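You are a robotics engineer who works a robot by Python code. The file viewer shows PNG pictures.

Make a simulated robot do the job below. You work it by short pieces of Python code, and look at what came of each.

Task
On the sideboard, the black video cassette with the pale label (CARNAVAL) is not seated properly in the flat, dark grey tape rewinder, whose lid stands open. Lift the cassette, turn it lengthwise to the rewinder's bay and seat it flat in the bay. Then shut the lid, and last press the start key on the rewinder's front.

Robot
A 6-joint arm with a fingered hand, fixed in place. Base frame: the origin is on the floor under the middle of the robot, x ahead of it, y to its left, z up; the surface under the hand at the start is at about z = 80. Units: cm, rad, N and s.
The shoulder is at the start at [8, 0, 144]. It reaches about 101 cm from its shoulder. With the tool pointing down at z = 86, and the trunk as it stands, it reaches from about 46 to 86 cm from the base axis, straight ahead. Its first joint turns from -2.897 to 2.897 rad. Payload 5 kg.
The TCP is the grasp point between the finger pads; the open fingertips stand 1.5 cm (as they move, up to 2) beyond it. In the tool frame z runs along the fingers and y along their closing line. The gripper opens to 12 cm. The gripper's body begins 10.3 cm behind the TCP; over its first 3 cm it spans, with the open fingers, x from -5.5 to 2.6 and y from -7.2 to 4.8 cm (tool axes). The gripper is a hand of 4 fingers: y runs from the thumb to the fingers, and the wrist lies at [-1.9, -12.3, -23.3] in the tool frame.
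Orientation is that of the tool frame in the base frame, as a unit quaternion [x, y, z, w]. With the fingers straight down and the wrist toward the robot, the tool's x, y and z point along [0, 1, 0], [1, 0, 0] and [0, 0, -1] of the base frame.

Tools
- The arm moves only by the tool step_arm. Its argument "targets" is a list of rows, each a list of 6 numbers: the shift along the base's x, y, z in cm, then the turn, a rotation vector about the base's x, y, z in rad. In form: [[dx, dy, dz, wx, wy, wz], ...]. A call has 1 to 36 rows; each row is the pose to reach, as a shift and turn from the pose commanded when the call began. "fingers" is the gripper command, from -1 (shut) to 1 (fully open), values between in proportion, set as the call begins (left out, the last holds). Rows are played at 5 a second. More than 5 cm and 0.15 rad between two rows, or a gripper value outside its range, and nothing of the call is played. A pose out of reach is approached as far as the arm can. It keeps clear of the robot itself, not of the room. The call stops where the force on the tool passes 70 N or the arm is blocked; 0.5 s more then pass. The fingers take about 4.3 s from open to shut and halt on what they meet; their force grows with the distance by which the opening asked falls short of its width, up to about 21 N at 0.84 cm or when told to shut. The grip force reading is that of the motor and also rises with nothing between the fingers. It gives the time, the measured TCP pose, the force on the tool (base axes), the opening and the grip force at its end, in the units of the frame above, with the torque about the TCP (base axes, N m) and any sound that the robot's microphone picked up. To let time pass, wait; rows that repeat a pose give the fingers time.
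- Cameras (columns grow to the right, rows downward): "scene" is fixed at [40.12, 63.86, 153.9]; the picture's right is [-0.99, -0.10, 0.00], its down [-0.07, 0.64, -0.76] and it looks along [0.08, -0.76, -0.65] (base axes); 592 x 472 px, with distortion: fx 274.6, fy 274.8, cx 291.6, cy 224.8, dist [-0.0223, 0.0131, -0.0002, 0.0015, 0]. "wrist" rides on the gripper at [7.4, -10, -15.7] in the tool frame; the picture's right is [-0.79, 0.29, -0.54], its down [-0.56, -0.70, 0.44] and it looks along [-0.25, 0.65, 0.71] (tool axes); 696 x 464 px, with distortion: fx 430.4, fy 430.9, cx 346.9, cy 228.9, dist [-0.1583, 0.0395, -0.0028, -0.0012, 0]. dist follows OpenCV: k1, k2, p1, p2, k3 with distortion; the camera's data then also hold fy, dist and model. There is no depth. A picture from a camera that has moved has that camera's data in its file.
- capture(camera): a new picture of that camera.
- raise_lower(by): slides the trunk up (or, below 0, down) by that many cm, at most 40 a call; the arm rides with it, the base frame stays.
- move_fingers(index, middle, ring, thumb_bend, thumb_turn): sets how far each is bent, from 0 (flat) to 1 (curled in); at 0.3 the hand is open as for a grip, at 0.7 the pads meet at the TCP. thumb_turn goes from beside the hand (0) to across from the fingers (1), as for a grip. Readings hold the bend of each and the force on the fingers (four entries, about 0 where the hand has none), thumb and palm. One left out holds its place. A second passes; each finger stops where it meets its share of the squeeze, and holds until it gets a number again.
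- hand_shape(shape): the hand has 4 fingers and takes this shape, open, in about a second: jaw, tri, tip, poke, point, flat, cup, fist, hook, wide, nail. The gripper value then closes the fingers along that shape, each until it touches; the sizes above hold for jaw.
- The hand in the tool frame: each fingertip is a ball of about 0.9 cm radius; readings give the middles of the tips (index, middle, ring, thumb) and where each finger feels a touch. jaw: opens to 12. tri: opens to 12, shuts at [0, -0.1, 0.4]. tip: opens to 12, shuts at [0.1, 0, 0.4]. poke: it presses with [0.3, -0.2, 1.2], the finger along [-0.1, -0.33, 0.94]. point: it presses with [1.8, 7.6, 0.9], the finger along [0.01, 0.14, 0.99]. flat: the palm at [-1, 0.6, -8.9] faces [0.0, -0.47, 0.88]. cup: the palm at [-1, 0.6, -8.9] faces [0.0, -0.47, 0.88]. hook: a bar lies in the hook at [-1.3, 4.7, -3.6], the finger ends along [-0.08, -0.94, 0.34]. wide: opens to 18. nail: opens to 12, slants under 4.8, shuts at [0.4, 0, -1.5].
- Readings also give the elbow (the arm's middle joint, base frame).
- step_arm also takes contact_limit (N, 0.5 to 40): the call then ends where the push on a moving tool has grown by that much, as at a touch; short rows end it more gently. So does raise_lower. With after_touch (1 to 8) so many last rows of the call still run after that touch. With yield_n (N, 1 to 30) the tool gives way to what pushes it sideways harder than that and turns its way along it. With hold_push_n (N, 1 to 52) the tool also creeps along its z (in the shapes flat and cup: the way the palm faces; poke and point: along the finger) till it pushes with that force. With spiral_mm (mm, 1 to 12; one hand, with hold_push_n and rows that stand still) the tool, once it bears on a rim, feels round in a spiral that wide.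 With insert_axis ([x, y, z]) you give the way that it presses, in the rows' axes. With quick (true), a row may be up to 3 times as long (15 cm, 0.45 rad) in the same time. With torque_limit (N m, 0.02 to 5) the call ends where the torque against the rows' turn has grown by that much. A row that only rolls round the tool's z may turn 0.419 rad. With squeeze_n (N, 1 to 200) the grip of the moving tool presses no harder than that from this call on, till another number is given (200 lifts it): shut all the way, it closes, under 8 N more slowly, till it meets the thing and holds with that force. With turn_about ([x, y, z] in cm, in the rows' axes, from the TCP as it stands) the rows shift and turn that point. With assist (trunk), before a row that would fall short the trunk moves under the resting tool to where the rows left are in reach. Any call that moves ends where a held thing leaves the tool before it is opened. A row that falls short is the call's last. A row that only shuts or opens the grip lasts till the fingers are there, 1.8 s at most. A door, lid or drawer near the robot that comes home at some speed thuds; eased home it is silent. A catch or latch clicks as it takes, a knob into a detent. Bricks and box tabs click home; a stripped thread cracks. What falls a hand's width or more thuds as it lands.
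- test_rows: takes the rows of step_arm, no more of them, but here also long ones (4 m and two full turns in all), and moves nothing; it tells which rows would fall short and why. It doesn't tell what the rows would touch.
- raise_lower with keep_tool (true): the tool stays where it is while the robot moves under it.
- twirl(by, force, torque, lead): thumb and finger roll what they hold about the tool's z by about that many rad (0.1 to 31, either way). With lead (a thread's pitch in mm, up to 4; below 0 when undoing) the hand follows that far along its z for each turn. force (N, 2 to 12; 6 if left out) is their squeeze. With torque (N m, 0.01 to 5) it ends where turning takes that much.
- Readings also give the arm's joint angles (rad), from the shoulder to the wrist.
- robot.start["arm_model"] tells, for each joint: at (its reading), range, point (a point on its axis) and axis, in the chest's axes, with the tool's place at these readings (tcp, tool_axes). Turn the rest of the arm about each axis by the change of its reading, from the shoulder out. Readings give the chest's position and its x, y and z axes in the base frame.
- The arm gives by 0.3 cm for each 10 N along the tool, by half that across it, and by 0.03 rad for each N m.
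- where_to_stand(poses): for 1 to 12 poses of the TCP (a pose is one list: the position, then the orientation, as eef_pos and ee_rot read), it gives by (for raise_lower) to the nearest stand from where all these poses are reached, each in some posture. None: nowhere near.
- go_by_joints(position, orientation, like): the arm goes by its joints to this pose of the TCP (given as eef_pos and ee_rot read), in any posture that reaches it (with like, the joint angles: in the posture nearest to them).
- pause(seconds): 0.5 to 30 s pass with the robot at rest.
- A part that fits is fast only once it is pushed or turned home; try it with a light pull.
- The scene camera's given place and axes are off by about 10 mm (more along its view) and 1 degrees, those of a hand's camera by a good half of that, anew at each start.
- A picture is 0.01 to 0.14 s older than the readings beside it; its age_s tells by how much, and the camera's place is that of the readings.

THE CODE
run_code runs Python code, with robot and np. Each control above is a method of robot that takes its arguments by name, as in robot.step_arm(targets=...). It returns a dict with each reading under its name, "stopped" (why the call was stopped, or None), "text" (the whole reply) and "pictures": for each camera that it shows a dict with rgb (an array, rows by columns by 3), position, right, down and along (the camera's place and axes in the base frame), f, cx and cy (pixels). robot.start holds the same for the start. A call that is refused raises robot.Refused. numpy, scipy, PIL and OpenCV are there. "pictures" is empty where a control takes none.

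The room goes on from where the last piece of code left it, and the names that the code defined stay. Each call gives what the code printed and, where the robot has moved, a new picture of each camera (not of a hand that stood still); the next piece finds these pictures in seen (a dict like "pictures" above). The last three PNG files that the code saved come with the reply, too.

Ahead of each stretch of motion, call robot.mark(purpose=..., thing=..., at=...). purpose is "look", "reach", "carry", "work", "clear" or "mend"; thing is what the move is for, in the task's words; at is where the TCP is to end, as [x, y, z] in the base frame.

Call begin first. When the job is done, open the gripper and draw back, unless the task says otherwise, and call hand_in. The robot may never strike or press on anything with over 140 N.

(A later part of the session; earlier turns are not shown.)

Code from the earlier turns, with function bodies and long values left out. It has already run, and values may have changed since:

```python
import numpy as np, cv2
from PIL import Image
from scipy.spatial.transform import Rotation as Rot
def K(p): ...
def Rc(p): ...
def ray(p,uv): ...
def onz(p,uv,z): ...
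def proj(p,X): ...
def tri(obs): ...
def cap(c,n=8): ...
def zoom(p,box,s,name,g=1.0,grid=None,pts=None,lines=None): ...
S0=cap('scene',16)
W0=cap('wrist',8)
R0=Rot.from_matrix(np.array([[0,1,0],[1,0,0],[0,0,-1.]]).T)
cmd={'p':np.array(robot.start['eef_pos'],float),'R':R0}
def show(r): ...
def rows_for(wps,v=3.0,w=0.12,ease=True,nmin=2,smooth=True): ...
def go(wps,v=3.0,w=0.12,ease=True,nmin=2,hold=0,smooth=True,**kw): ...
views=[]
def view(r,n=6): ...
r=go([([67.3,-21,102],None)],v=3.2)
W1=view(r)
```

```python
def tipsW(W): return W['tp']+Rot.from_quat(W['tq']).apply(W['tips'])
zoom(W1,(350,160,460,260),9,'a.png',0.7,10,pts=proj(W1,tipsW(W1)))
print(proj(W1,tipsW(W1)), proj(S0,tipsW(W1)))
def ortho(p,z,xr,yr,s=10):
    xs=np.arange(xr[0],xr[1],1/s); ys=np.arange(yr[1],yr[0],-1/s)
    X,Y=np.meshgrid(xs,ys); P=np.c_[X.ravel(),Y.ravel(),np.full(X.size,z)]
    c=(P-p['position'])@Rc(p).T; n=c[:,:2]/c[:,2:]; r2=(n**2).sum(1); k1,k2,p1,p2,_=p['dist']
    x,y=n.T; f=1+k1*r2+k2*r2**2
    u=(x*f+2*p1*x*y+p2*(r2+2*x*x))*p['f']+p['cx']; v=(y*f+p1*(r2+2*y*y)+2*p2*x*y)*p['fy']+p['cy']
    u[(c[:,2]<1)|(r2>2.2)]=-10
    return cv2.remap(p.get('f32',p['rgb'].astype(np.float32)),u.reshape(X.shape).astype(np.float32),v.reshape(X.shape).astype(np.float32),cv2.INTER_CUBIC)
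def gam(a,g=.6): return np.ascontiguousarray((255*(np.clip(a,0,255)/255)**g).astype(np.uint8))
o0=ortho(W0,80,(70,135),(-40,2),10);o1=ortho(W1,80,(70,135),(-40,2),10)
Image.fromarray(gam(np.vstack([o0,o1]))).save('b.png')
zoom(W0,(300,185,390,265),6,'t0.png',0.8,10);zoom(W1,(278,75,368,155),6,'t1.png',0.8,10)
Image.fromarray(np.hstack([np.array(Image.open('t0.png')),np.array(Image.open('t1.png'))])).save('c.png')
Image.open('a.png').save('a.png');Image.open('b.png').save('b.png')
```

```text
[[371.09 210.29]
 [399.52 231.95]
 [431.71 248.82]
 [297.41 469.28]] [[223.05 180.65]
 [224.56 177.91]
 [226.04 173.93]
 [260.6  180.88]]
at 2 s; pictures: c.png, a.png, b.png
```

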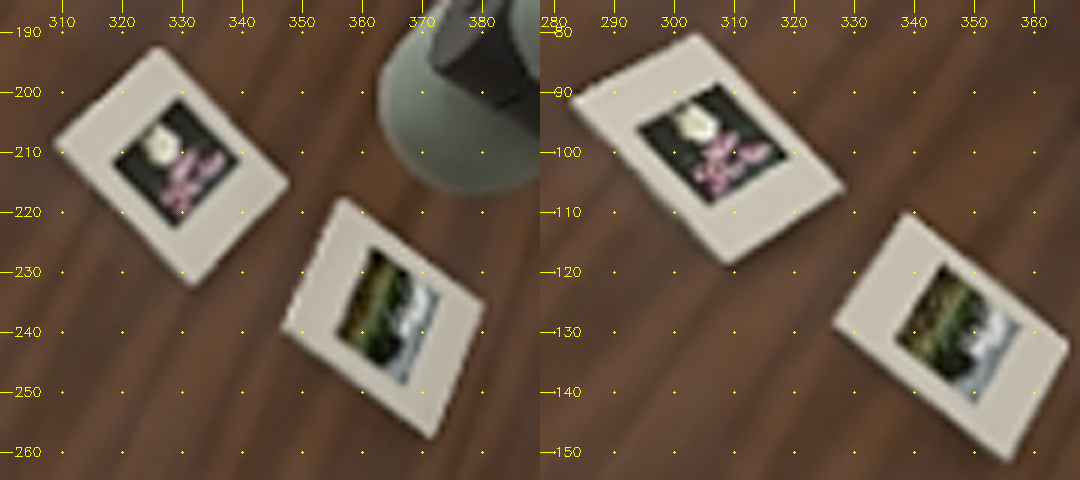

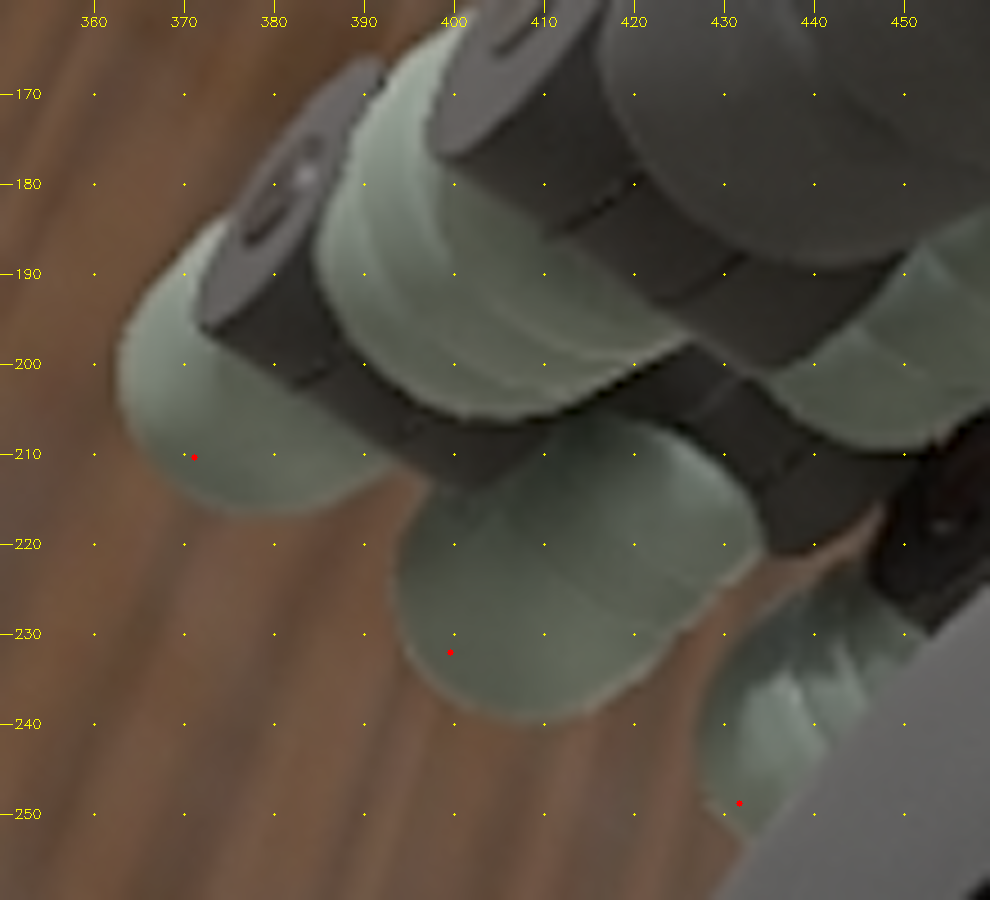

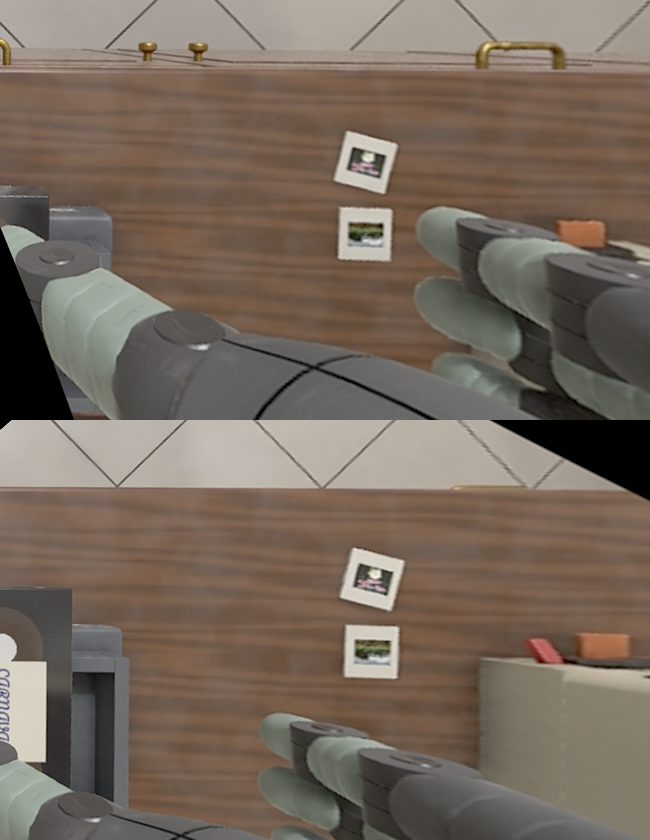

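```python
from scipy.optimize import least_squares
def corr(p,x):
    q=dict(p); R=Rc(p); q['position']=p['position']+R.T@x[:3]; R2=Rot.from_rotvec(x[3:6]).as_matrix()@R
    q['right'],q['down'],q['along']=R2; return q
cams={'S':S0,'0':W0,'1':W1}
OBS={
's1a':{'0':(325.8,192),'1':(303.5,80)},'s1b':{'0':(348,215),'1':(328.7,106)},'s1c':{'0':(331.7,232.7),'1':(308.8,119)},'s1d':{'0':(308.3,208.7),'1':(282.5,91.5)},
's2a':{'0':(356.5,217),'1':(338.7,109.8)},'s2b':{'0':(380.7,235.3),'1':(366.2,132.2)},'s2c':{'0':(371.5,258),'1':(355.7,152)},'s2d':{'0':(346.5,239.2),'1':(326.2,128.3)},
's1':{'S':(147,227.7),'0':(328.6,211.8),'1':(306,98.8)},'s2':{'S':(155.3,217),'0':(363.9,237.2),'1':(346.8,130.3)},
'lidL':{'S':(221,160),'0':(528,428)},
'cFL':{'S':(224.8,217.8),'0':(267.5,412.5),'1':(204.5,263.3)},
'cFR':{'S':(252.3,220.3),'1':(122,390.5)},
'lab1':{'S':(233,209.2),'1':(256.7,324.8)},'lab2':{'S':(250.3,211.2),'1':(212.2,413.5)},'lab3':{'S':(238,197.8),'1':(341,375.3)},
'hub':{'S':(241,211.3),'1':(224,360.2)},
'rimFLo':{'0':(323.5,387.5),'1':(286.5,259)},
'rimFLi':{'S':(218.5,211),'1':(292.3,276.3)},
'baseFL':{'0':(300.5,374),'1':(261,249.5)},
}
KNOWN=[('1',tipsW(W1)[0],(378.2,201.3),1),('1',tipsW(W1)[1],(408.3,224.3),1),('1',tipsW(W1)[2],(442,241.5),1.5),
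('S',tipsW(W1)[0],(218.7,179.8),.6),('S',tipsW(W1)[3],(256.6,181),.5),('S',tipsW(W0)[3],(233.3,169.7),.5),('S',tipsW(W0)[0],(187.7,168),.7)]
SAMEZ=[['s1a','s1b','s1c','s1d','s2a','s2b','s2c','s2d','s1','s2'],['cFL','cFR','lab1','lab2','lab3','hub'],['rimFLo','rimFLi']]
FIXZ={}
for c,uvs in (('0',[(136.5,111),(159.5,221.5),(121,23.5),(247,117),(22.5,397.5)]),('1',[(120,62.5)]),('S',[(122,375),(236,389),(10,441),(147,463)])):
    for uv in uvs: print(c,uv,onz(cams[c],uv,0))
def BA():
    names=list(OBS); X0=[tri([(cams[c],uv) for c,uv in OBS[n].items()])[0] for n in names]
    wk=[c for c in cams if c!='S']
    def unpack(x):
        cc={c:corr(cams[c],x[:6]+x[12+6*i:18+6*i]) for i,c in enumerate(wk)}; cc['S']=corr(cams['S'],x[6:12])
        return cc,dict(zip(names,x[12+6*len(wk):].reshape(-1,3)))
    def res(x):
        cc,P=unpack(x); o=[x[:3]/.5,x[3:6]/.008,x[6:9]/1.0,x[9:12]/.015]
        o.append((x[12:12+6*len(wk)].reshape(-1,6)/np.array([.04]*3+[.001]*3)).ravel())
        for c in cc:
            ns=[n for n in names if c in OBS[n]]
            if ns: o.append(((proj(cc[c],[P[n] for n in ns])-np.array([OBS[n][c] for n in ns]))/(.4 if c=='S' else .6)).ravel())
        for c,X,uv,s in KNOWN: o.append((proj(cc[c],X)[0]-uv)/s)
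        for g in SAMEZ:
            z=np.array([P[n][2] for n in g]); o.append((z-z.mean())/.05)
        for n,z in FIXZ.items(): o.append([(P[n][2]-z)/.1])
        return np.concatenate(o)
    s=least_squares(res,np.r_[np.zeros(12+6*len(wk)),np.ravel(X0)],loss='soft_l1',x_scale='jac')
    print('cost',s.cost,len(s.fun),'wrist',s.x[:3],s.x[3:6]*57.3,'scene',s.x[6:9],s.x[9:12]*57.3)
    cc,P=unpack(s.x); return s.x,cc,P
xb,cc,P=BA()
for n in P: print(n,P[n],[ (c,(proj(cc[c],P[n])[0]-uv).round(1).tolist()) for c,uv in OBS[n].items()])
for c,X,uv,s in KNOWN: print(c,proj(cc[c],X)[0]-uv)
```

```text
0 (136.5, 111) [166.22  45.68   0.  ]
0 (159.5, 221.5) [133.79  14.25   0.  ]
0 (121, 23.5) [199.05  77.42   0.  ]
0 (247, 117) [197.89  13.6    0.  ]
0 (22.5, 397.5) [70.22 15.11  0.  ]
1 (120, 62.5) [166.78  45.92   0.  ]
S (122, 375) [135.81  14.79   0.  ]
S (236, 389) [73.79 14.87  0.  ]
S (10, 441) [169.78  45.78   0.  ]
S (147, 463) [104.64  47.24   0.  ]
cost 9.37650884810171 142 wrist [-0.36  0.42  0.39] [0.1  0.11 0.23] scene [-0.27 -0.74  0.13] [ 0.3  -1.09  0.82]
s1a [108.09 -12.04  80.54] [('0', [-0.1, 0.0]), ('1', [0.1, -0.0])]
s1b [106.87 -16.94  80.54] [('0', [-0.0, 0.0]), ('1', [0.0, -0.0])]
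s1c [101.9  -15.66  80.54] [('0', [-0.0, -0.0]), ('1', [-0.0, 0.0])]
s1d [103.14 -10.81  80.54] [('0', [0.2, -0.1]), ('1', [-0.2, 0.1])]
s2a [107.62 -18.41  80.54] [('0', [-0.0, 0.0]), ('1', [0.0, -0.1])]
s2b [107.47 -23.48  80.54] [('0', [-0.2, 0.0]), ('1', [0.2, 0.0])]
s2c [102.37 -23.3   80.54] [('0', [0.2, -0.0]), ('1', [-0.2, 0.0])]
s2d [102.55 -18.25  80.54] [('0', [0.0, -0.1]), ('1', [-0.0, 0.1])]
s1 [105.01 -13.84  80.53] [('S', [0.1, 0.0]), ('0', [-0.0, -0.0]), ('1', [0.0, -0.0])]
s2 [104.98 -20.83  80.54] [('S', [-0.0, -0.1]), ('0', [-0.0, -0.0]), ('1', [-0.0, 0.0])]
lidL [ 77.97 -35.81 101.18] [('S', [-0.2, -0.1]), ('0', [-0.0, 0.1])]
cFL [ 72.05 -14.62  88.42] [('S', [-0.3, -0.0]), ('0', [-0.0, 0.1]), ('1', [-0.0, -0.0])]
cFR [ 61.83 -14.54  88.41] [('S', [-1.3, -0.2]), ('1', [-0.1, 0.1])]
lab1 [ 70.12 -20.1   88.42] [('S', [0.2, 0.3]), ('1', [0.1, -0.1])]
lab2 [ 63.21 -20.06  88.41] [('S', [0.2, -0.3]), ('1', [-0.0, -0.1])]
lab3 [ 70.07 -27.78  88.42] [('S', [0.1, 0.5]), ('1', [0.1, -0.0])]
hub [ 66.65 -19.17  88.42] [('S', [0.3, 0.3]), ('1', [0.1, -0.1])]
rimFLo [ 78.09 -20.42  85.86] [('0', [-0.0, 0.0]), ('1', [0.0, -0.0])]
rimFLi [ 76.91 -21.57  85.86] [('S', [-0.0, 0.0]), ('1', [0.0, 0.0])]
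baseFL [ 79.37 -18.45  82.91] [('0', [0.3, -0.1]), ('1', [-0.2, 0.1])]
1 [1.03 0.38]
1 [-0.51 -0.24]
1 [-1.7  -0.09]
S [0.01 0.14]
S [-0.01 -0.17]
S [-0.17 -0.35]
S [0.31 0.2 ]
at 2 s; pictures: none, as the robot has not moved
```

```python
def cross(p,uv,r=7):
    # dark line crossing, refined
    g=p['f32'].mean(2); u,v=int(round(uv[0])),int(round(uv[1])); b=cv2.GaussianBlur(g,(0,0),1.6)[v-4:v+5,u-4:u+5]
    b=cv2.resize(b,None,fx=10,fy=10,interpolation=cv2.INTER_CUBIC); j,i=np.unravel_index(b.argmin(),b.shape)
    return (u-4+(i+.5)/10-.5,v-4+(j+.5)/10-.5)
OBS['t1']={'0':cross(W0,(136.5,111)),'1':cross(W1,(120,62.5)),'S':cross(S0,(10,441))}
OBS['t2']={'0':cross(W0,(159.5,221.5)),'S':cross(S0,(122,375))}
OBS['t3']={'0':cross(W0,(22.5,397.5)),'S':cross(S0,(236,389))}
FIXZ.update(t1=0,t2=0,t3=0)
OBS['cFR']['S']=(251.3,220.2)
xb,cc,P=BA()
for n in P: print(n,P[n],[ (c,(proj(cc[c],P[n])[0]-uv).round(1).tolist()) for c,uv in OBS[n].items()])
def orthoimg(p,z,xr,yr,s,g=.55,step=1):
    a=gam(ortho(p,z,xr,yr,s),g)
    for x in range(int(np.ceil(xr[0])),int(xr[1]),step):
        if x%2==0: cv2.putText(a,str(x),(int((x-xr[0])*s)-8,12),0,.4,(255,255,0),1)
        for y in range(int(np.ceil(yr[0])),int(yr[1]),step):
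            cv2.circle(a,(int((x-xr[0])*s),int((yr[1]-y)*s)),1,(255,255,0),-1)
    for y in range(int(np.ceil(yr[0])),int(yr[1]),2): cv2.putText(a,str(y),(2,int((yr[1]-y)*s)+4),0,.4,(255,255,0),1)
    return a
zc=P['cFL'][2]; zr=P['rimFLi'][2]
Image.fromarray(np.hstack([orthoimg(cc['1'],zc,(56,80),(-36,-12),30),orthoimg(cc['S'],zc,(56,80),(-36,-12),30)])).save('a.png')
Image.fromarray(np.hstack([orthoimg(cc['1'],zr,(54,82),(-38,-14),26),orthoimg(cc['S'],zr,(54,82),(-38,-14),26)])).save('b.png')
```

```text
cost 7.715600477952619 159 wrist [-0.36  0.33  0.48] [0.29 0.11 0.3 ] scene [-0.17 -0.77  0.26] [ 0.29 -1.04  0.92]
s1a [108.13 -12.15  80.35] [('0', [-0.1, 0.0]), ('1', [0.1, -0.1])]
s1b [106.92 -17.05  80.35] [('0', [-0.1, 0.0]), ('1', [0.1, -0.0])]
s1c [101.96 -15.77  80.35] [('0', [-0.0, -0.1]), ('1', [0.0, 0.1])]
s1d [103.19 -10.92  80.35] [('0', [0.2, -0.1]), ('1', [-0.2, 0.1])]
s2a [107.67 -18.52  80.35] [('0', [-0.0, 0.1]), ('1', [0.0, -0.1])]
s2b [107.52 -23.6   80.35] [('0', [-0.2, -0.0]), ('1', [0.2, 0.0])]
s2c [102.42 -23.42  80.35] [('0', [0.2, -0.0]), ('1', [-0.1, 0.0])]
s2d [102.61 -18.36  80.35] [('0', [-0.0, -0.1]), ('1', [-0.0, 0.1])]
s1 [105.06 -13.95  80.35] [('S', [0.1, 0.1]), ('0', [0.0, -0.1]), ('1', [0.1, -0.1])]
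s2 [105.04 -20.95  80.35] [('S', [0.0, -0.0]), ('0', [-0.0, -0.1]), ('1', [0.0, 0.0])]
lidL [ 78.07 -35.99 101.05] [('S', [-0.2, -0.1]), ('0', [-0.0, 0.1])]
cFL [ 72.05 -14.67  88.4 ] [('S', [-0.3, -0.1]), ('0', [0.1, 0.1]), ('1', [-0.1, -0.0])]
cFR [ 61.86 -14.58  88.4 ] [('S', [-0.4, -0.1]), ('1', [-0.1, 0.1])]
lab1 [ 70.13 -20.14  88.41] [('S', [0.2, 0.2]), ('1', [0.1, -0.1])]
lab2 [ 63.23 -20.1   88.4 ] [('S', [0.1, -0.3]), ('1', [-0.0, -0.1])]
lab3 [ 70.08 -27.83  88.41] [('S', [0.1, 0.4]), ('1', [0.1, -0.0])]
hub [ 66.67 -19.21  88.41] [('S', [0.3, 0.3]), ('1', [0.1, -0.1])]
rimFLo [ 78.09 -20.48  85.81] [('0', [-0.0, 0.0]), ('1', [0.0, -0.0])]
rimFLi [ 76.91 -21.63  85.81] [('S', [-0.0, -0.0]), ('1', [-0.0, 0.0])]
baseFL [ 79.36 -18.52  82.86] [('0', [0.3, -0.1]), ('1', [-0.2, 0.1])]
t1 [164.18  44.96   0.01] [('0', [0.1, -0.0]), ('1', [0.0, 0.2]), ('S', [-0.0, 0.1])]
t2 [132.24  14.03  -0.01] [('0', [-0.2, -0.1]), ('S', [0.0, -0.2])]
t3 [69.3  14.84 -0.  ] [('0', [-0.0, 0.1]), ('S', [-0.1, -0.0])]
at 2 s; pictures: a.png, b.png
```

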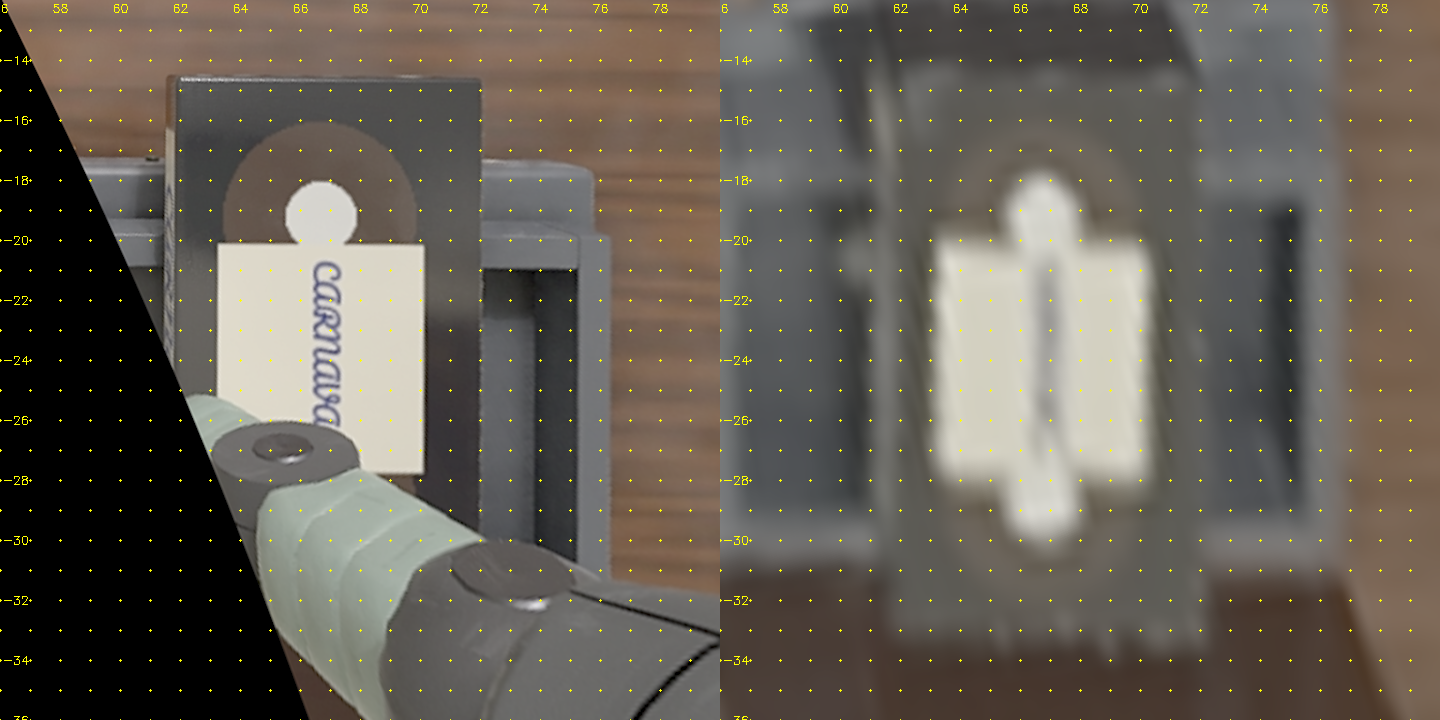

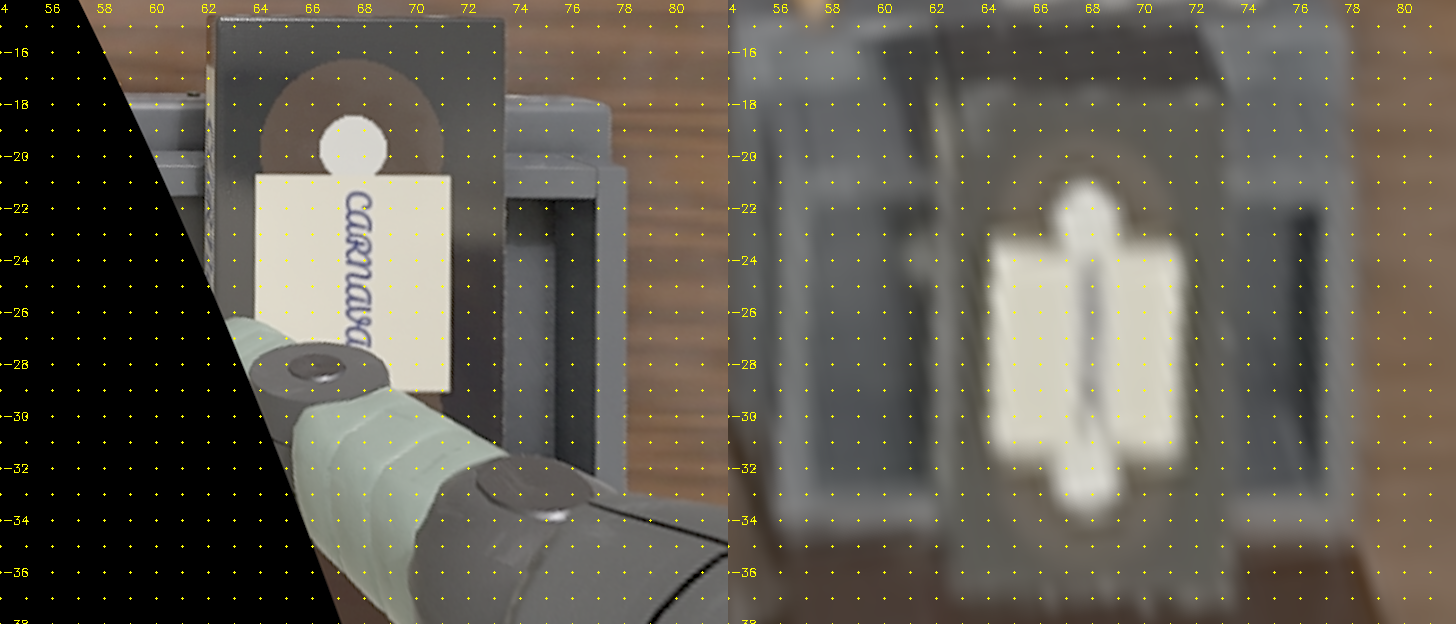

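```python
Rz=lambda d:Rot.from_euler('z',d,degrees=True); Rx=lambda d:Rot.from_euler('x',d,degrees=True); Ry=lambda d:Rot.from_euler('y',d,degrees=True)
def test(wps):
    rows=[np.r_[np.array(p)-cmd['p'],(R*cmd['R'].inv()).as_rotvec()].tolist() for p,R in wps]
    print(robot.test_rows(targets=rows)['text'])
Rg=Rz(-0.4)*R0; Rp=Rz(-90.4)*R0
test([([66.9,-23.3,88],Rg),([66.9,-22,92],Rg),([67,-25,97.5],Rp),([67,-27.1,87],Rp),([67,-27.1,86],Rx(-8)*Rp)])
r=go([([67.05,-23.3,91.3],Rg)],v=3.0)
show(r); W2=view(r)
c2=corr(W2,xb[:6])
Image.fromarray(orthoimg(c2,zc,(56,80),(-36,-12),36)).save('a.png')
zoom(W2['S'],(200,152,290,240),10,'b.png',0.6,10,pts=proj(cc['S'],tipsW(W2)))
```

```text
every row is in reach
fingertips at the last pose, as now bent (base frame): [[67.7, -33.9, 86.5], [65.5, -34.0, 86.4], [63.3, -33.9, 86.9], [67.0, -20.2, 84.8]]
stopped None
time_s 3.8
eef_pos [66.92, -23.42, 91.16]
ee_rot [0.71, 0.704, -0.001, -0.003]
force [1.1, -0.9, -0.1]
ft_torque [0.0, 0.0, 0.03]
finger_gap 11.93
gripper_force 0.1
bend [0.3, 0.3, 0.3, 0.3, 0.97]
finger forces [0.0, 0.1, 0.0, 0.1, 0.1, 0.0]
fingertips [[0.77, 6.84, 0.42], [-1.44, 6.95, 0.57], [-3.57, 6.93, 0.1], [-0.04, -7.01, 0.17]]
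joint angles [0.496, 0.403, 0.0, 1.468, 0.298, -1.3, -0.482]
elbow [25.06, -9.41, 108.14]
joints allow a turn about the tool's z of [2.443, -1.396]
at 4 s; pictures: scene, wrist, a.png, b.png
```

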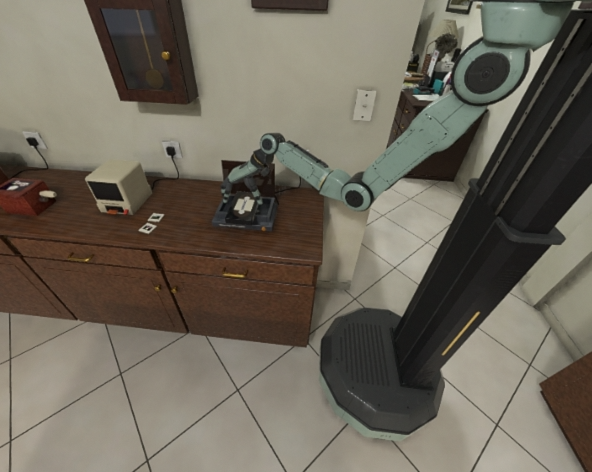

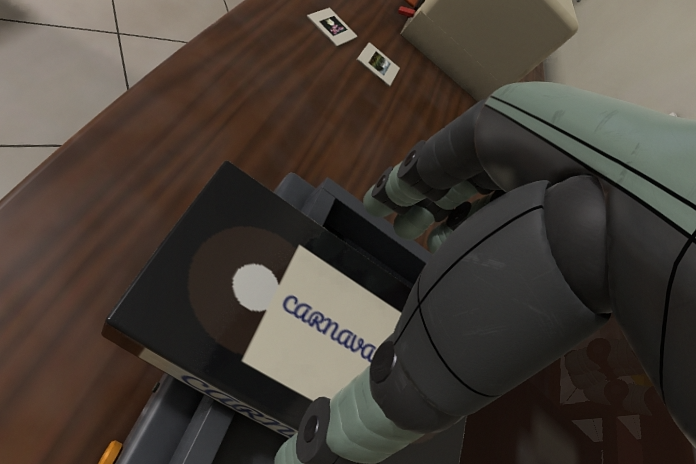

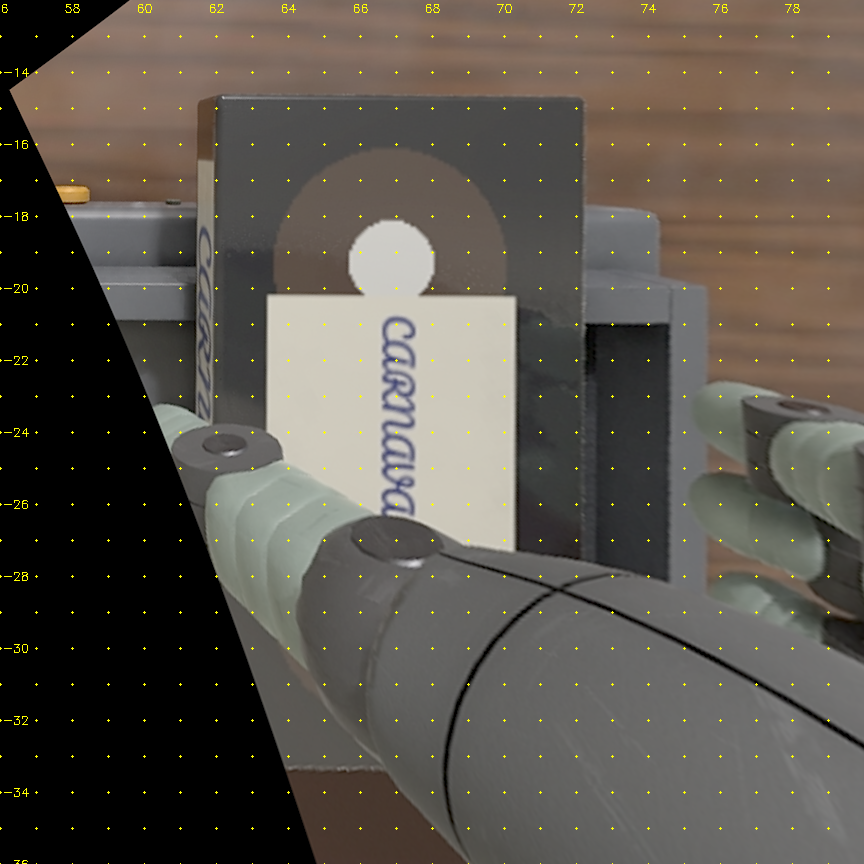

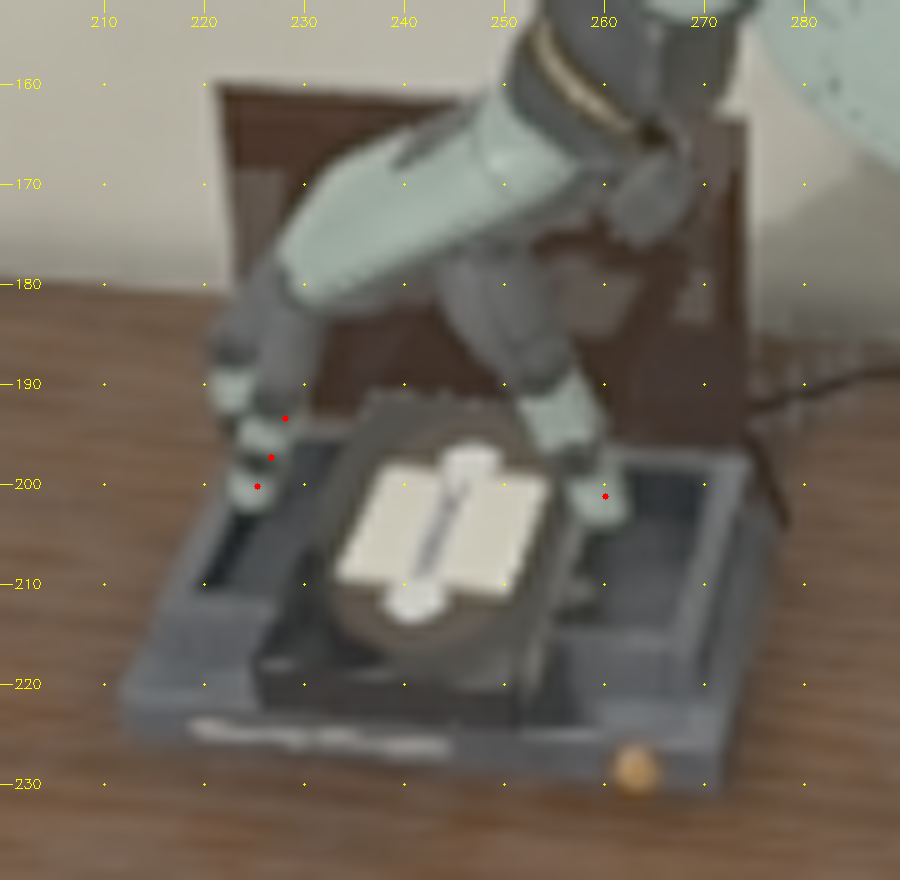

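```python
def match(pa,pb,X,half=1.2,s=30,sr=.7):
    a=ortho(pa,X[2],(X[0]-half,X[0]+half),(X[1]-half,X[1]+half),s); b=ortho(pb,X[2],(X[0]-half-sr,X[0]+half+sr),(X[1]-half-sr,X[1]+half+sr),s)
    m=cv2.matchTemplate(b,a,cv2.TM_CCOEFF_NORMED); j,i=np.unravel_index(m.argmax(),m.shape)
    d=np.array([i/s-sr,-(j/s-sr),0]); return tuple(proj(pb,X+d)[0]),m.max(),d
cams['2']=W2
for n in ['s1a','s1b','s1c','s1d','s2a','s2b','s2c','s2d','s1','s2','lab1','lab2','hub','rimFLi','rimFLo','cFL']:
    X=onz(cc['1'],OBS[n]['1'],P[n][2])
    uv,sc,d=match(cc['1'],c2,X,half=1.5 if n in('hub','s1','s2') else .8); print(n,np.round(uv,1),round(sc,2),d)
    if sc>.85: OBS[n]['2']=uv
KNOWN+= [('S',tipsW(W2)[3],(259.9,201.2),.5),('S',tipsW(W2)[0],(224.8,200.3),.6)]
xb,cc,P=BA()
for n in P: print(n,P[n],[ (c,(proj(cc[c],P[n])[0]-uv).round(1).tolist()) for c,uv in OBS[n].items()])
print(xb[12:30].reshape(3,6)*[1,1,1,57,57,57])
zoom(W2,(85,340,285,464),6,'a.png',0.5,10)
```

```text
s1a [329.    7.2] 1.0 [ 0.23 -0.13  0.  ]
s1b [357.6  36.2] 0.99 [ 0.23 -0.1   0.  ]
s1c [337.   45.9] 0.99 [ 0.23 -0.1   0.  ]
s1d [306.4  15. ] 1.0 [ 0.17 -0.1   0.  ]
s2a [368.9  41.6] 0.99 [ 0.27 -0.13  0.  ]
s2b [399.7  67.9] 0.99 [ 0.27 -0.13  0.  ]
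s2c [390.   86.2] 1.0 [ 0.2 -0.1  0. ]
s2d [356.5  57.9] 0.99 [ 0.2 -0.1  0. ]
s1 [332.7  25.6] 0.99 [ 0.23 -0.1   0.  ]
s2 [378.8  63. ] 0.99 [ 0.23 -0.1   0.  ]
lab1 [298.5 243.4] 0.99 [ 0.2  -0.07  0.  ]
lab2 [240.4 360.9] 1.0 [ 0.17 -0.07  0.  ]
hub [255.6 287. ] 1.0 [ 0.17 -0.07  0.  ]
rimFLi [335.3 197.7] 0.99 [ 0.2  -0.07  0.  ]
rimFLo [327.6 176.8] 0.9 [ 0.23 -0.1   0.  ]
cFL [228.2 160.7] 0.87 [ 0.17 -0.17  0.  ]
cost 12.277241000570587 201 wrist [-0.5   0.43  0.41] [ 0.14 -0.14  0.38] scene [ 0.05 -0.47  0.33] [ 0.13 -0.91  0.77]
s1a [108.19 -12.21  80.5 ] [('0', [-0.0, 0.1]), ('1', [0.1, 0.1]), ('2', [-0.1, -0.2])]
s1b [106.98 -17.1   80.5 ] [('0', [-0.1, -0.0]), ('1', [0.0, 0.0]), ('2', [0.1, 0.0])]
s1c [102.   -15.82  80.51] [('0', [-0.0, -0.1]), ('1', [0.0, 0.0]), ('2', [-0.0, 0.0])]
s1d [103.21 -10.97  80.5 ] [('0', [0.2, 0.0]), ('1', [-0.1, 0.1]), ('2', [0.0, -0.2])]
s2a [107.75 -18.59  80.5 ] [('0', [0.0, 0.0]), ('1', [0.1, 0.0]), ('2', [-0.1, -0.0])]
s2b [107.63 -23.65  80.51] [('0', [-0.3, -0.1]), ('1', [0.2, 0.0]), ('2', [0.0, 0.1])]
s2c [102.5  -23.48  80.51] [('0', [0.1, -0.1]), ('1', [-0.1, 0.1]), ('2', [-0.0, 0.0])]
s2d [102.66 -18.41  80.51] [('0', [-0.1, -0.1]), ('1', [-0.0, 0.1]), ('2', [0.1, 0.0])]
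s1 [105.11 -14.    80.5 ] [('S', [0.1, 0.0]), ('0', [-0.0, -0.1]), ('1', [0.1, -0.0]), ('2', [0.0, -0.1])]
s2 [105.11 -21.    80.51] [('S', [0.0, -0.0]), ('0', [-0.1, -0.1]), ('1', [-0.0, 0.0]), ('2', [0.1, 0.1])]
lidL [ 78.07 -36.04 101.13] [('S', [-0.2, -0.1]), ('0', [-0.0, 0.1])]
cFL [ 72.08 -14.75  88.4 ] [('S', [-0.3, -0.1]), ('0', [0.3, 0.2]), ('1', [0.6, 0.3]), ('2', [-0.7, -0.4])]
cFR [ 61.87 -14.6   88.41] [('S', [-0.4, -0.1]), ('1', [-0.1, 0.1])]
lab1 [ 70.17 -20.15  88.42] [('S', [0.2, 0.3]), ('1', [0.0, -0.4]), ('2', [0.0, 0.3])]
lab2 [ 63.26 -20.11  88.41] [('S', [0.1, -0.3]), ('1', [-0.1, -0.3]), ('2', [0.0, 0.1])]
lab3 [ 70.12 -27.87  88.41] [('S', [0.1, 0.5]), ('1', [0.1, -0.0])]
hub [ 66.69 -19.22  88.42] [('S', [0.3, 0.3]), ('1', [-0.0, -0.2]), ('2', [0.1, 0.1])]
rimFLo [ 78.08 -20.5   85.94] [('0', [-0.0, 0.1]), ('1', [0.1, -0.1]), ('2', [-0.1, 0.1])]
rimFLi [ 76.9  -21.62  85.94] [('S', [0.1, -0.1]), ('1', [-0.2, -0.1]), ('2', [0.1, 0.1])]
baseFL [ 79.39 -18.56  82.94] [('0', [0.2, -0.1]), ('1', [-0.2, 0.1])]
t1 [164.72  44.71   0.02] [('0', [0.2, 0.0]), ('1', [-0.0, 0.4]), ('S', [-0.0, 0.1])]
t2 [132.71  13.75  -0.01] [('0', [-0.2, -0.1]), ('S', [0.0, -0.2])]
t3 [69.66 14.54 -0.01] [('0', [-0.2, -0.0]), ('S', [-0.1, -0.2])]
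[[ 0.01 -0.   -0.   -0.01  0.    0.  ]
 [ 0.01 -0.02  0.03  0.01 -0.03  0.  ]
 [-0.03  0.02 -0.03  0.    0.02  0.  ]]
at 4 s; pictures: a.png
```

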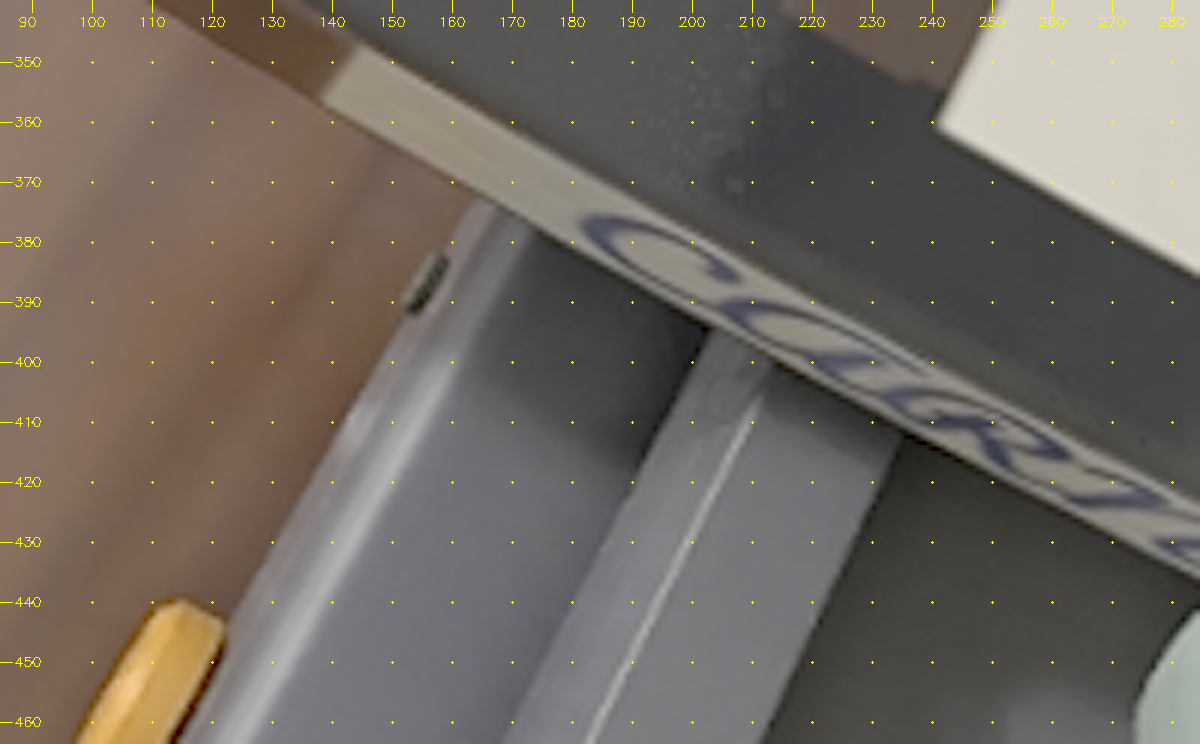

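```python
r=go([([67.1,-23.25,88.1],Rg)],v=1.2)
print(r['eef_pos'],r['force'],r['finger forces'])
r=robot.step_arm(targets=[[0]*6],fingers=-1,squeeze_n=10)
show(r); W3=view(r)
zoom(W3['S'],(200,152,290,240),10,'b.png',0.6,10,pts=proj(cc['S'],tipsW(W3)))
print(tipsW(W3))
```

```text
[67.17, -23.22, 88.01] [0.1, -0.3, -0.2] [0.1, 0.0, 0.0, 0.0, 0.0, 0.1]
stopped None
time_s 6.8
eef_pos [67.16, -23.21, 88.02]
ee_rot [0.71, 0.704, -0.001, -0.003]
force [-0.2, 0.7, -0.2]
ft_torque [-0.02, -0.04, -0.04]
finger_gap 9.8
gripper_force 10.3
bend [0.37, 0.37, 0.37, 0.38, 0.98]
finger forces [5.5, 2.8, 1.6, 0.0, 9.9, 0.0]
fingertips [[0.78, 5.8, 0.48], [-1.35, 5.9, 0.34], [-3.63, 5.9, -0.03], [0.11, -5.91, 0.48]]
joint angles [0.492, 0.393, 0.0, 1.395, 0.304, -1.218, -0.506]
elbow [24.75, -8.9, 107.55]
mean force [-0.04, -0.03, -0.23]
touch [[0.76, 5.19, 0.34], [-1.44, 5.24, 0.41], [-3.62, 5.08, -0.02], [0.13, -5.06, 0.16]]
joints allow a turn about the tool's z of [2.269, -1.222]
[[ 72.96 -22.48  87.51]
 [ 73.05 -24.61  87.64]
 [ 73.03 -26.89  88.01]
 [ 61.25 -23.05  87.57]]
at 7 s; pictures: scene, wrist, b.png
```

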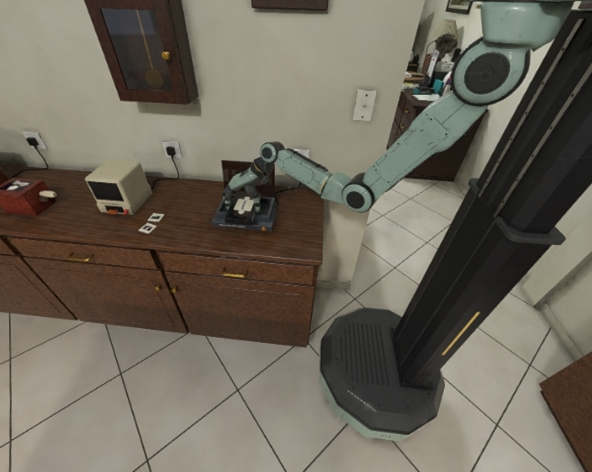

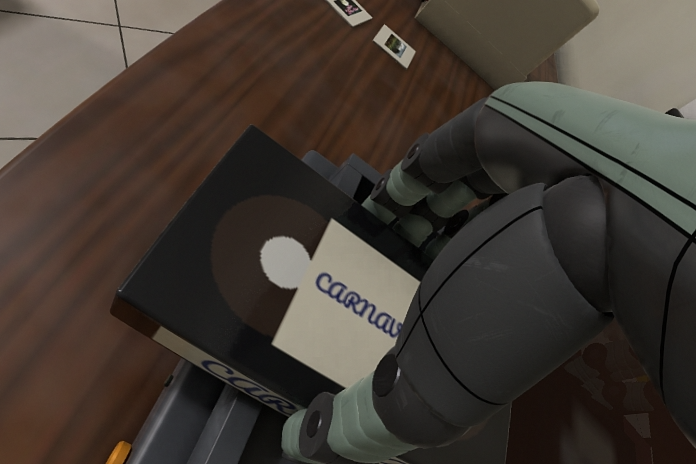

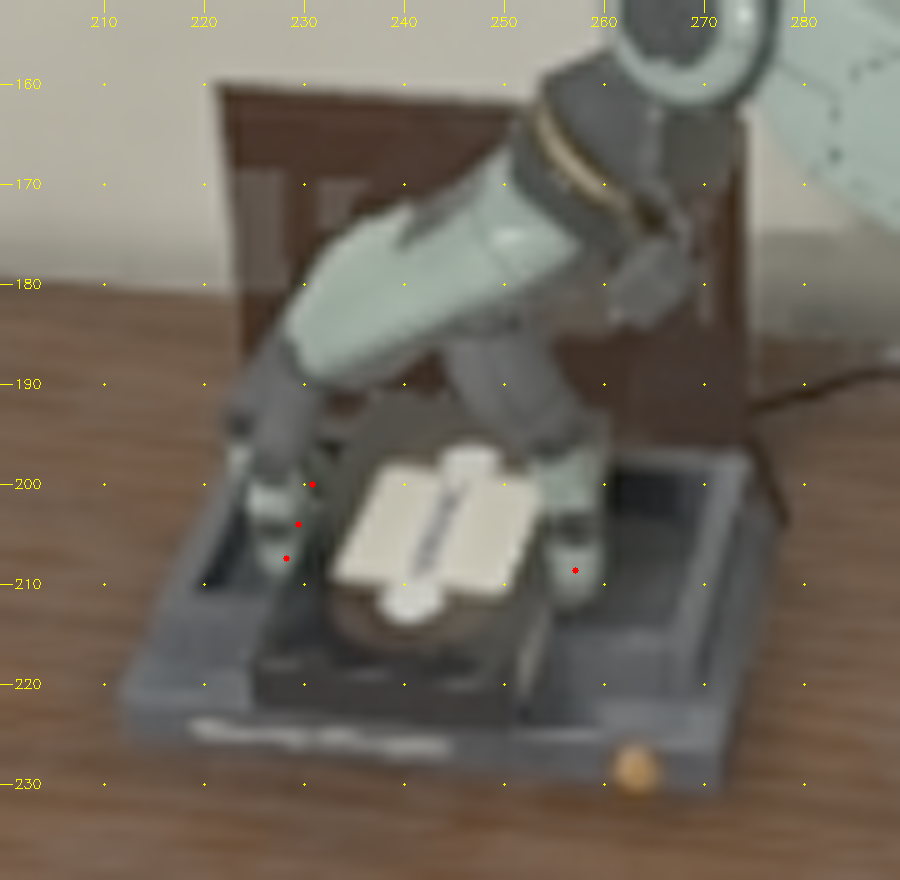

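```python
robot.mark(purpose='carry',thing='black video cassette (CARNAVAL)',at=[67.8,-27.1,86.5])
r=go([([67.1,-22.6,90.3],Rg),([67.2,-21.7,92.8],Rz(-15)*R0),([67.5,-21.9,96],Rz(-52)*R0),([67.8,-24.8,97.5],Rp)],v=1.8,w=0.125)
show(r); W4=view(r,10)
zoom(W4['S'],(200,152,290,240),12,'b.png',0.55,10,pts=proj(cc['S'],tipsW(W4)))
zoom(W4,(0,0,696,464),2,'a.png',0.6,40)
```

```text
stopped None
time_s 10.4
eef_pos [67.73, -24.96, 97.41]
ee_rot [1.0, -0.003, 0.001, 0.0]
force [0.7, 0.1, -1.7]
ft_torque [0.02, -0.01, 0.01]
finger_gap 9.75
gripper_force 9.8
bend [0.37, 0.37, 0.37, 0.38, 0.98]
finger forces [5.5, 3.3, 1.2, 0.0, 9.9, 0.1]
fingertips [[0.78, 5.8, 0.48], [-1.35, 5.9, 0.34], [-3.63, 5.9, -0.03], [0.02, -5.9, 0.28]]
joint angles [0.215, 0.595, 0.0, 1.335, -0.639, -1.737, 1.192]
elbow [33.52, -5.31, 112.44]
touch [[0.79, 5.22, 0.28], [-1.41, 5.15, 0.38], [-3.62, 5.17, -0.02], [0.01, -5.15, 0.1]]
joints allow a turn about the tool's z of [0.873, -2.967]
at 10 s; pictures: scene, wrist, b.png, a.png
```

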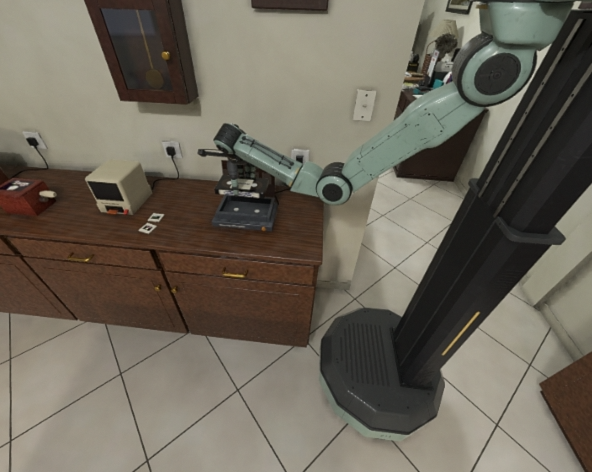

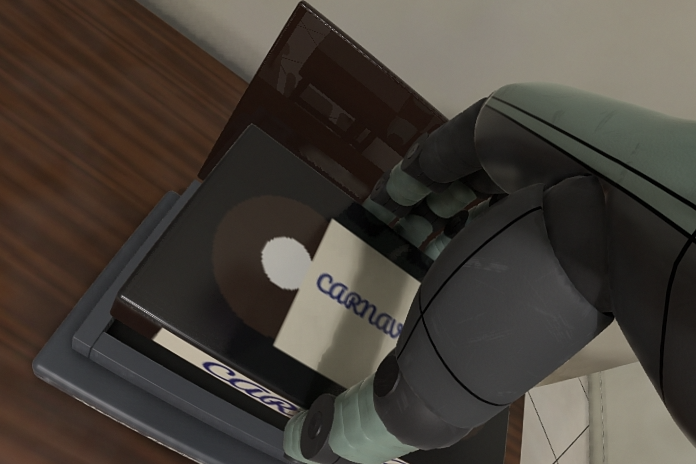

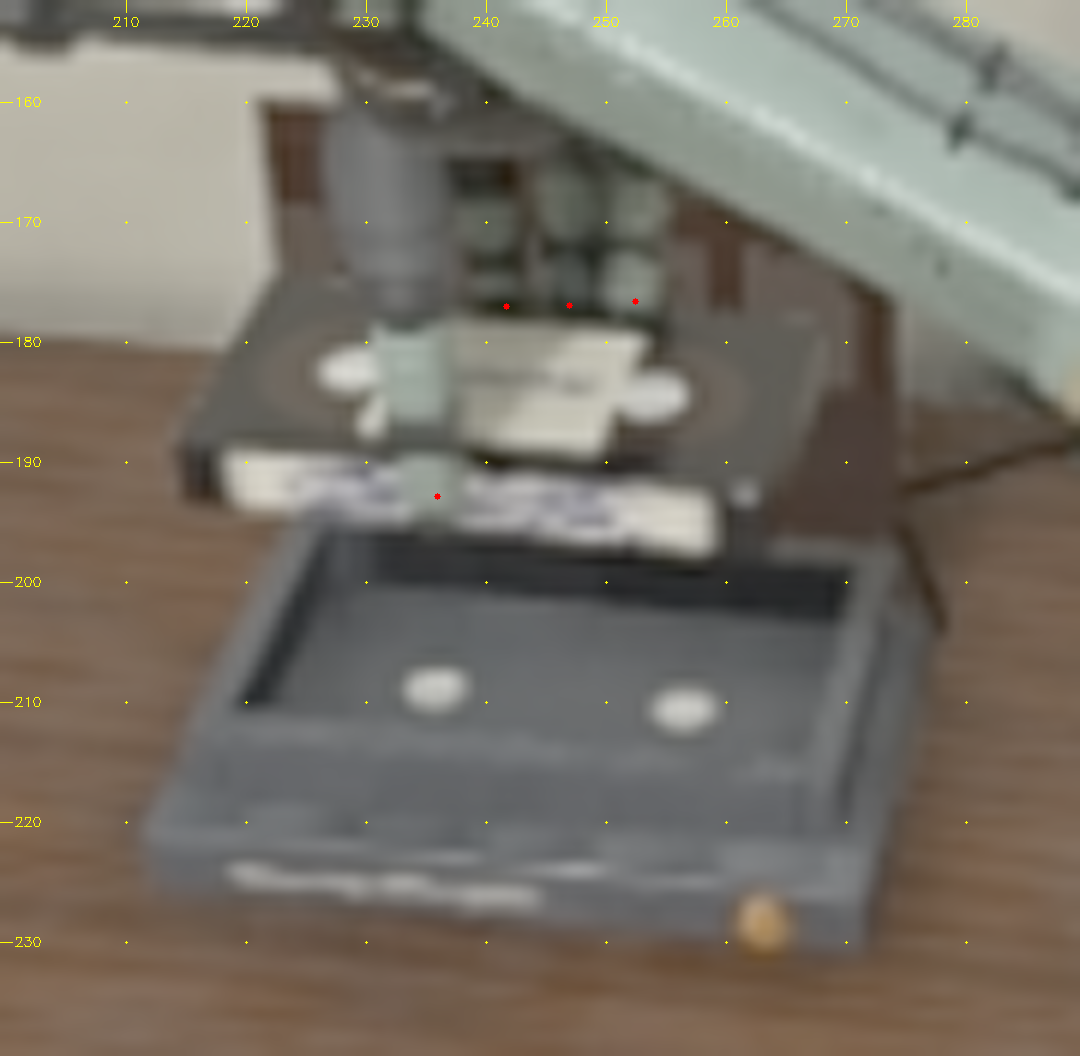

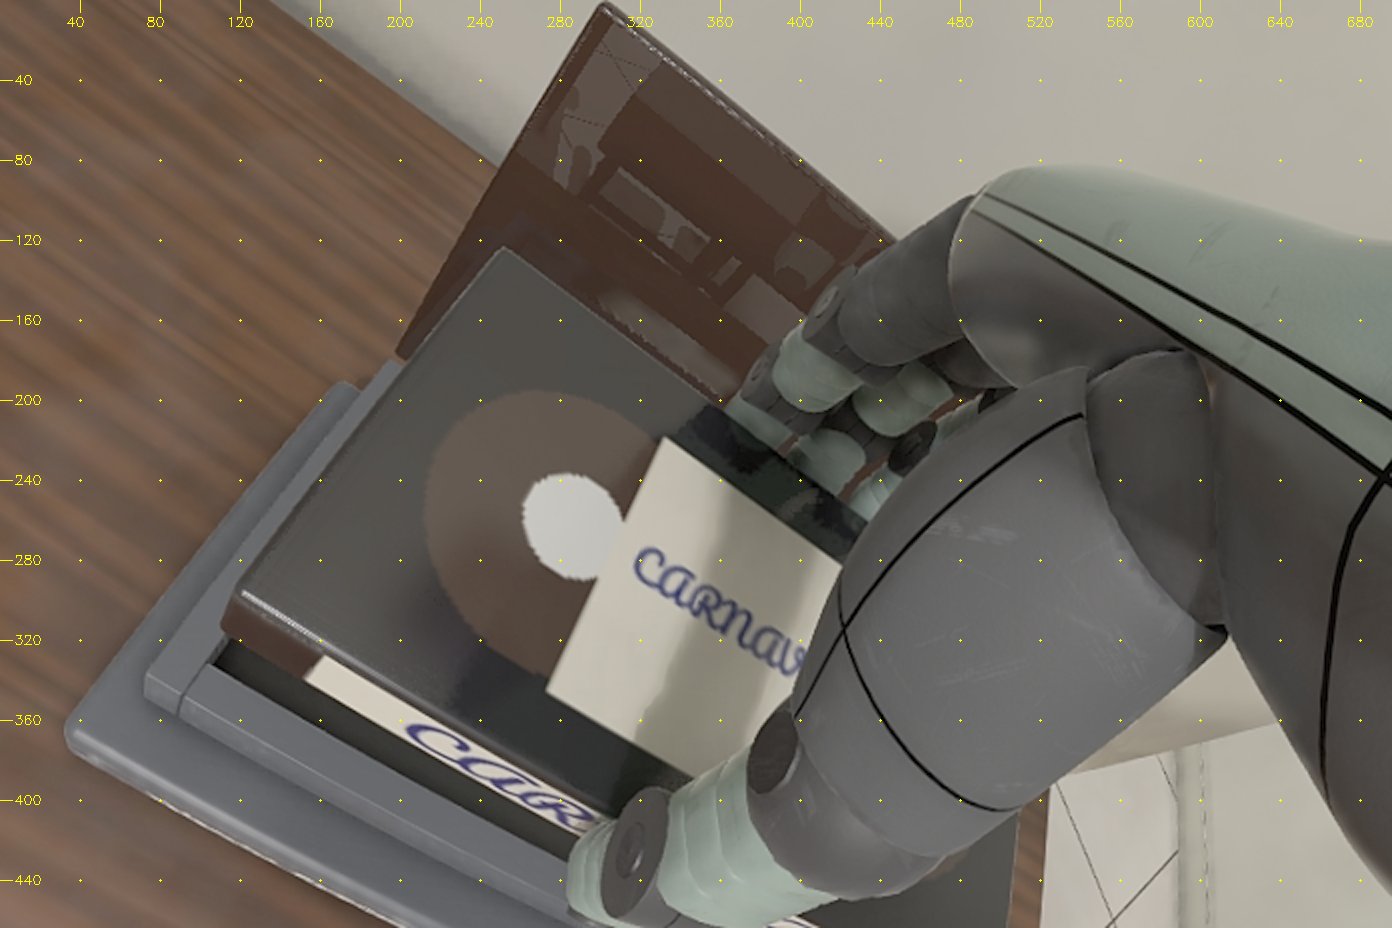

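```python
zoom(W4,(20,280,170,400),8,'a.png',0.5,10)
zoom(W4,(150,110,290,220),8,'b.png',0.5,10)
zoom(W4,(260,0,360,70),10,'c.png',0.5,10)
```

```text
at 10 s; pictures: a.png, b.png, c.png
```

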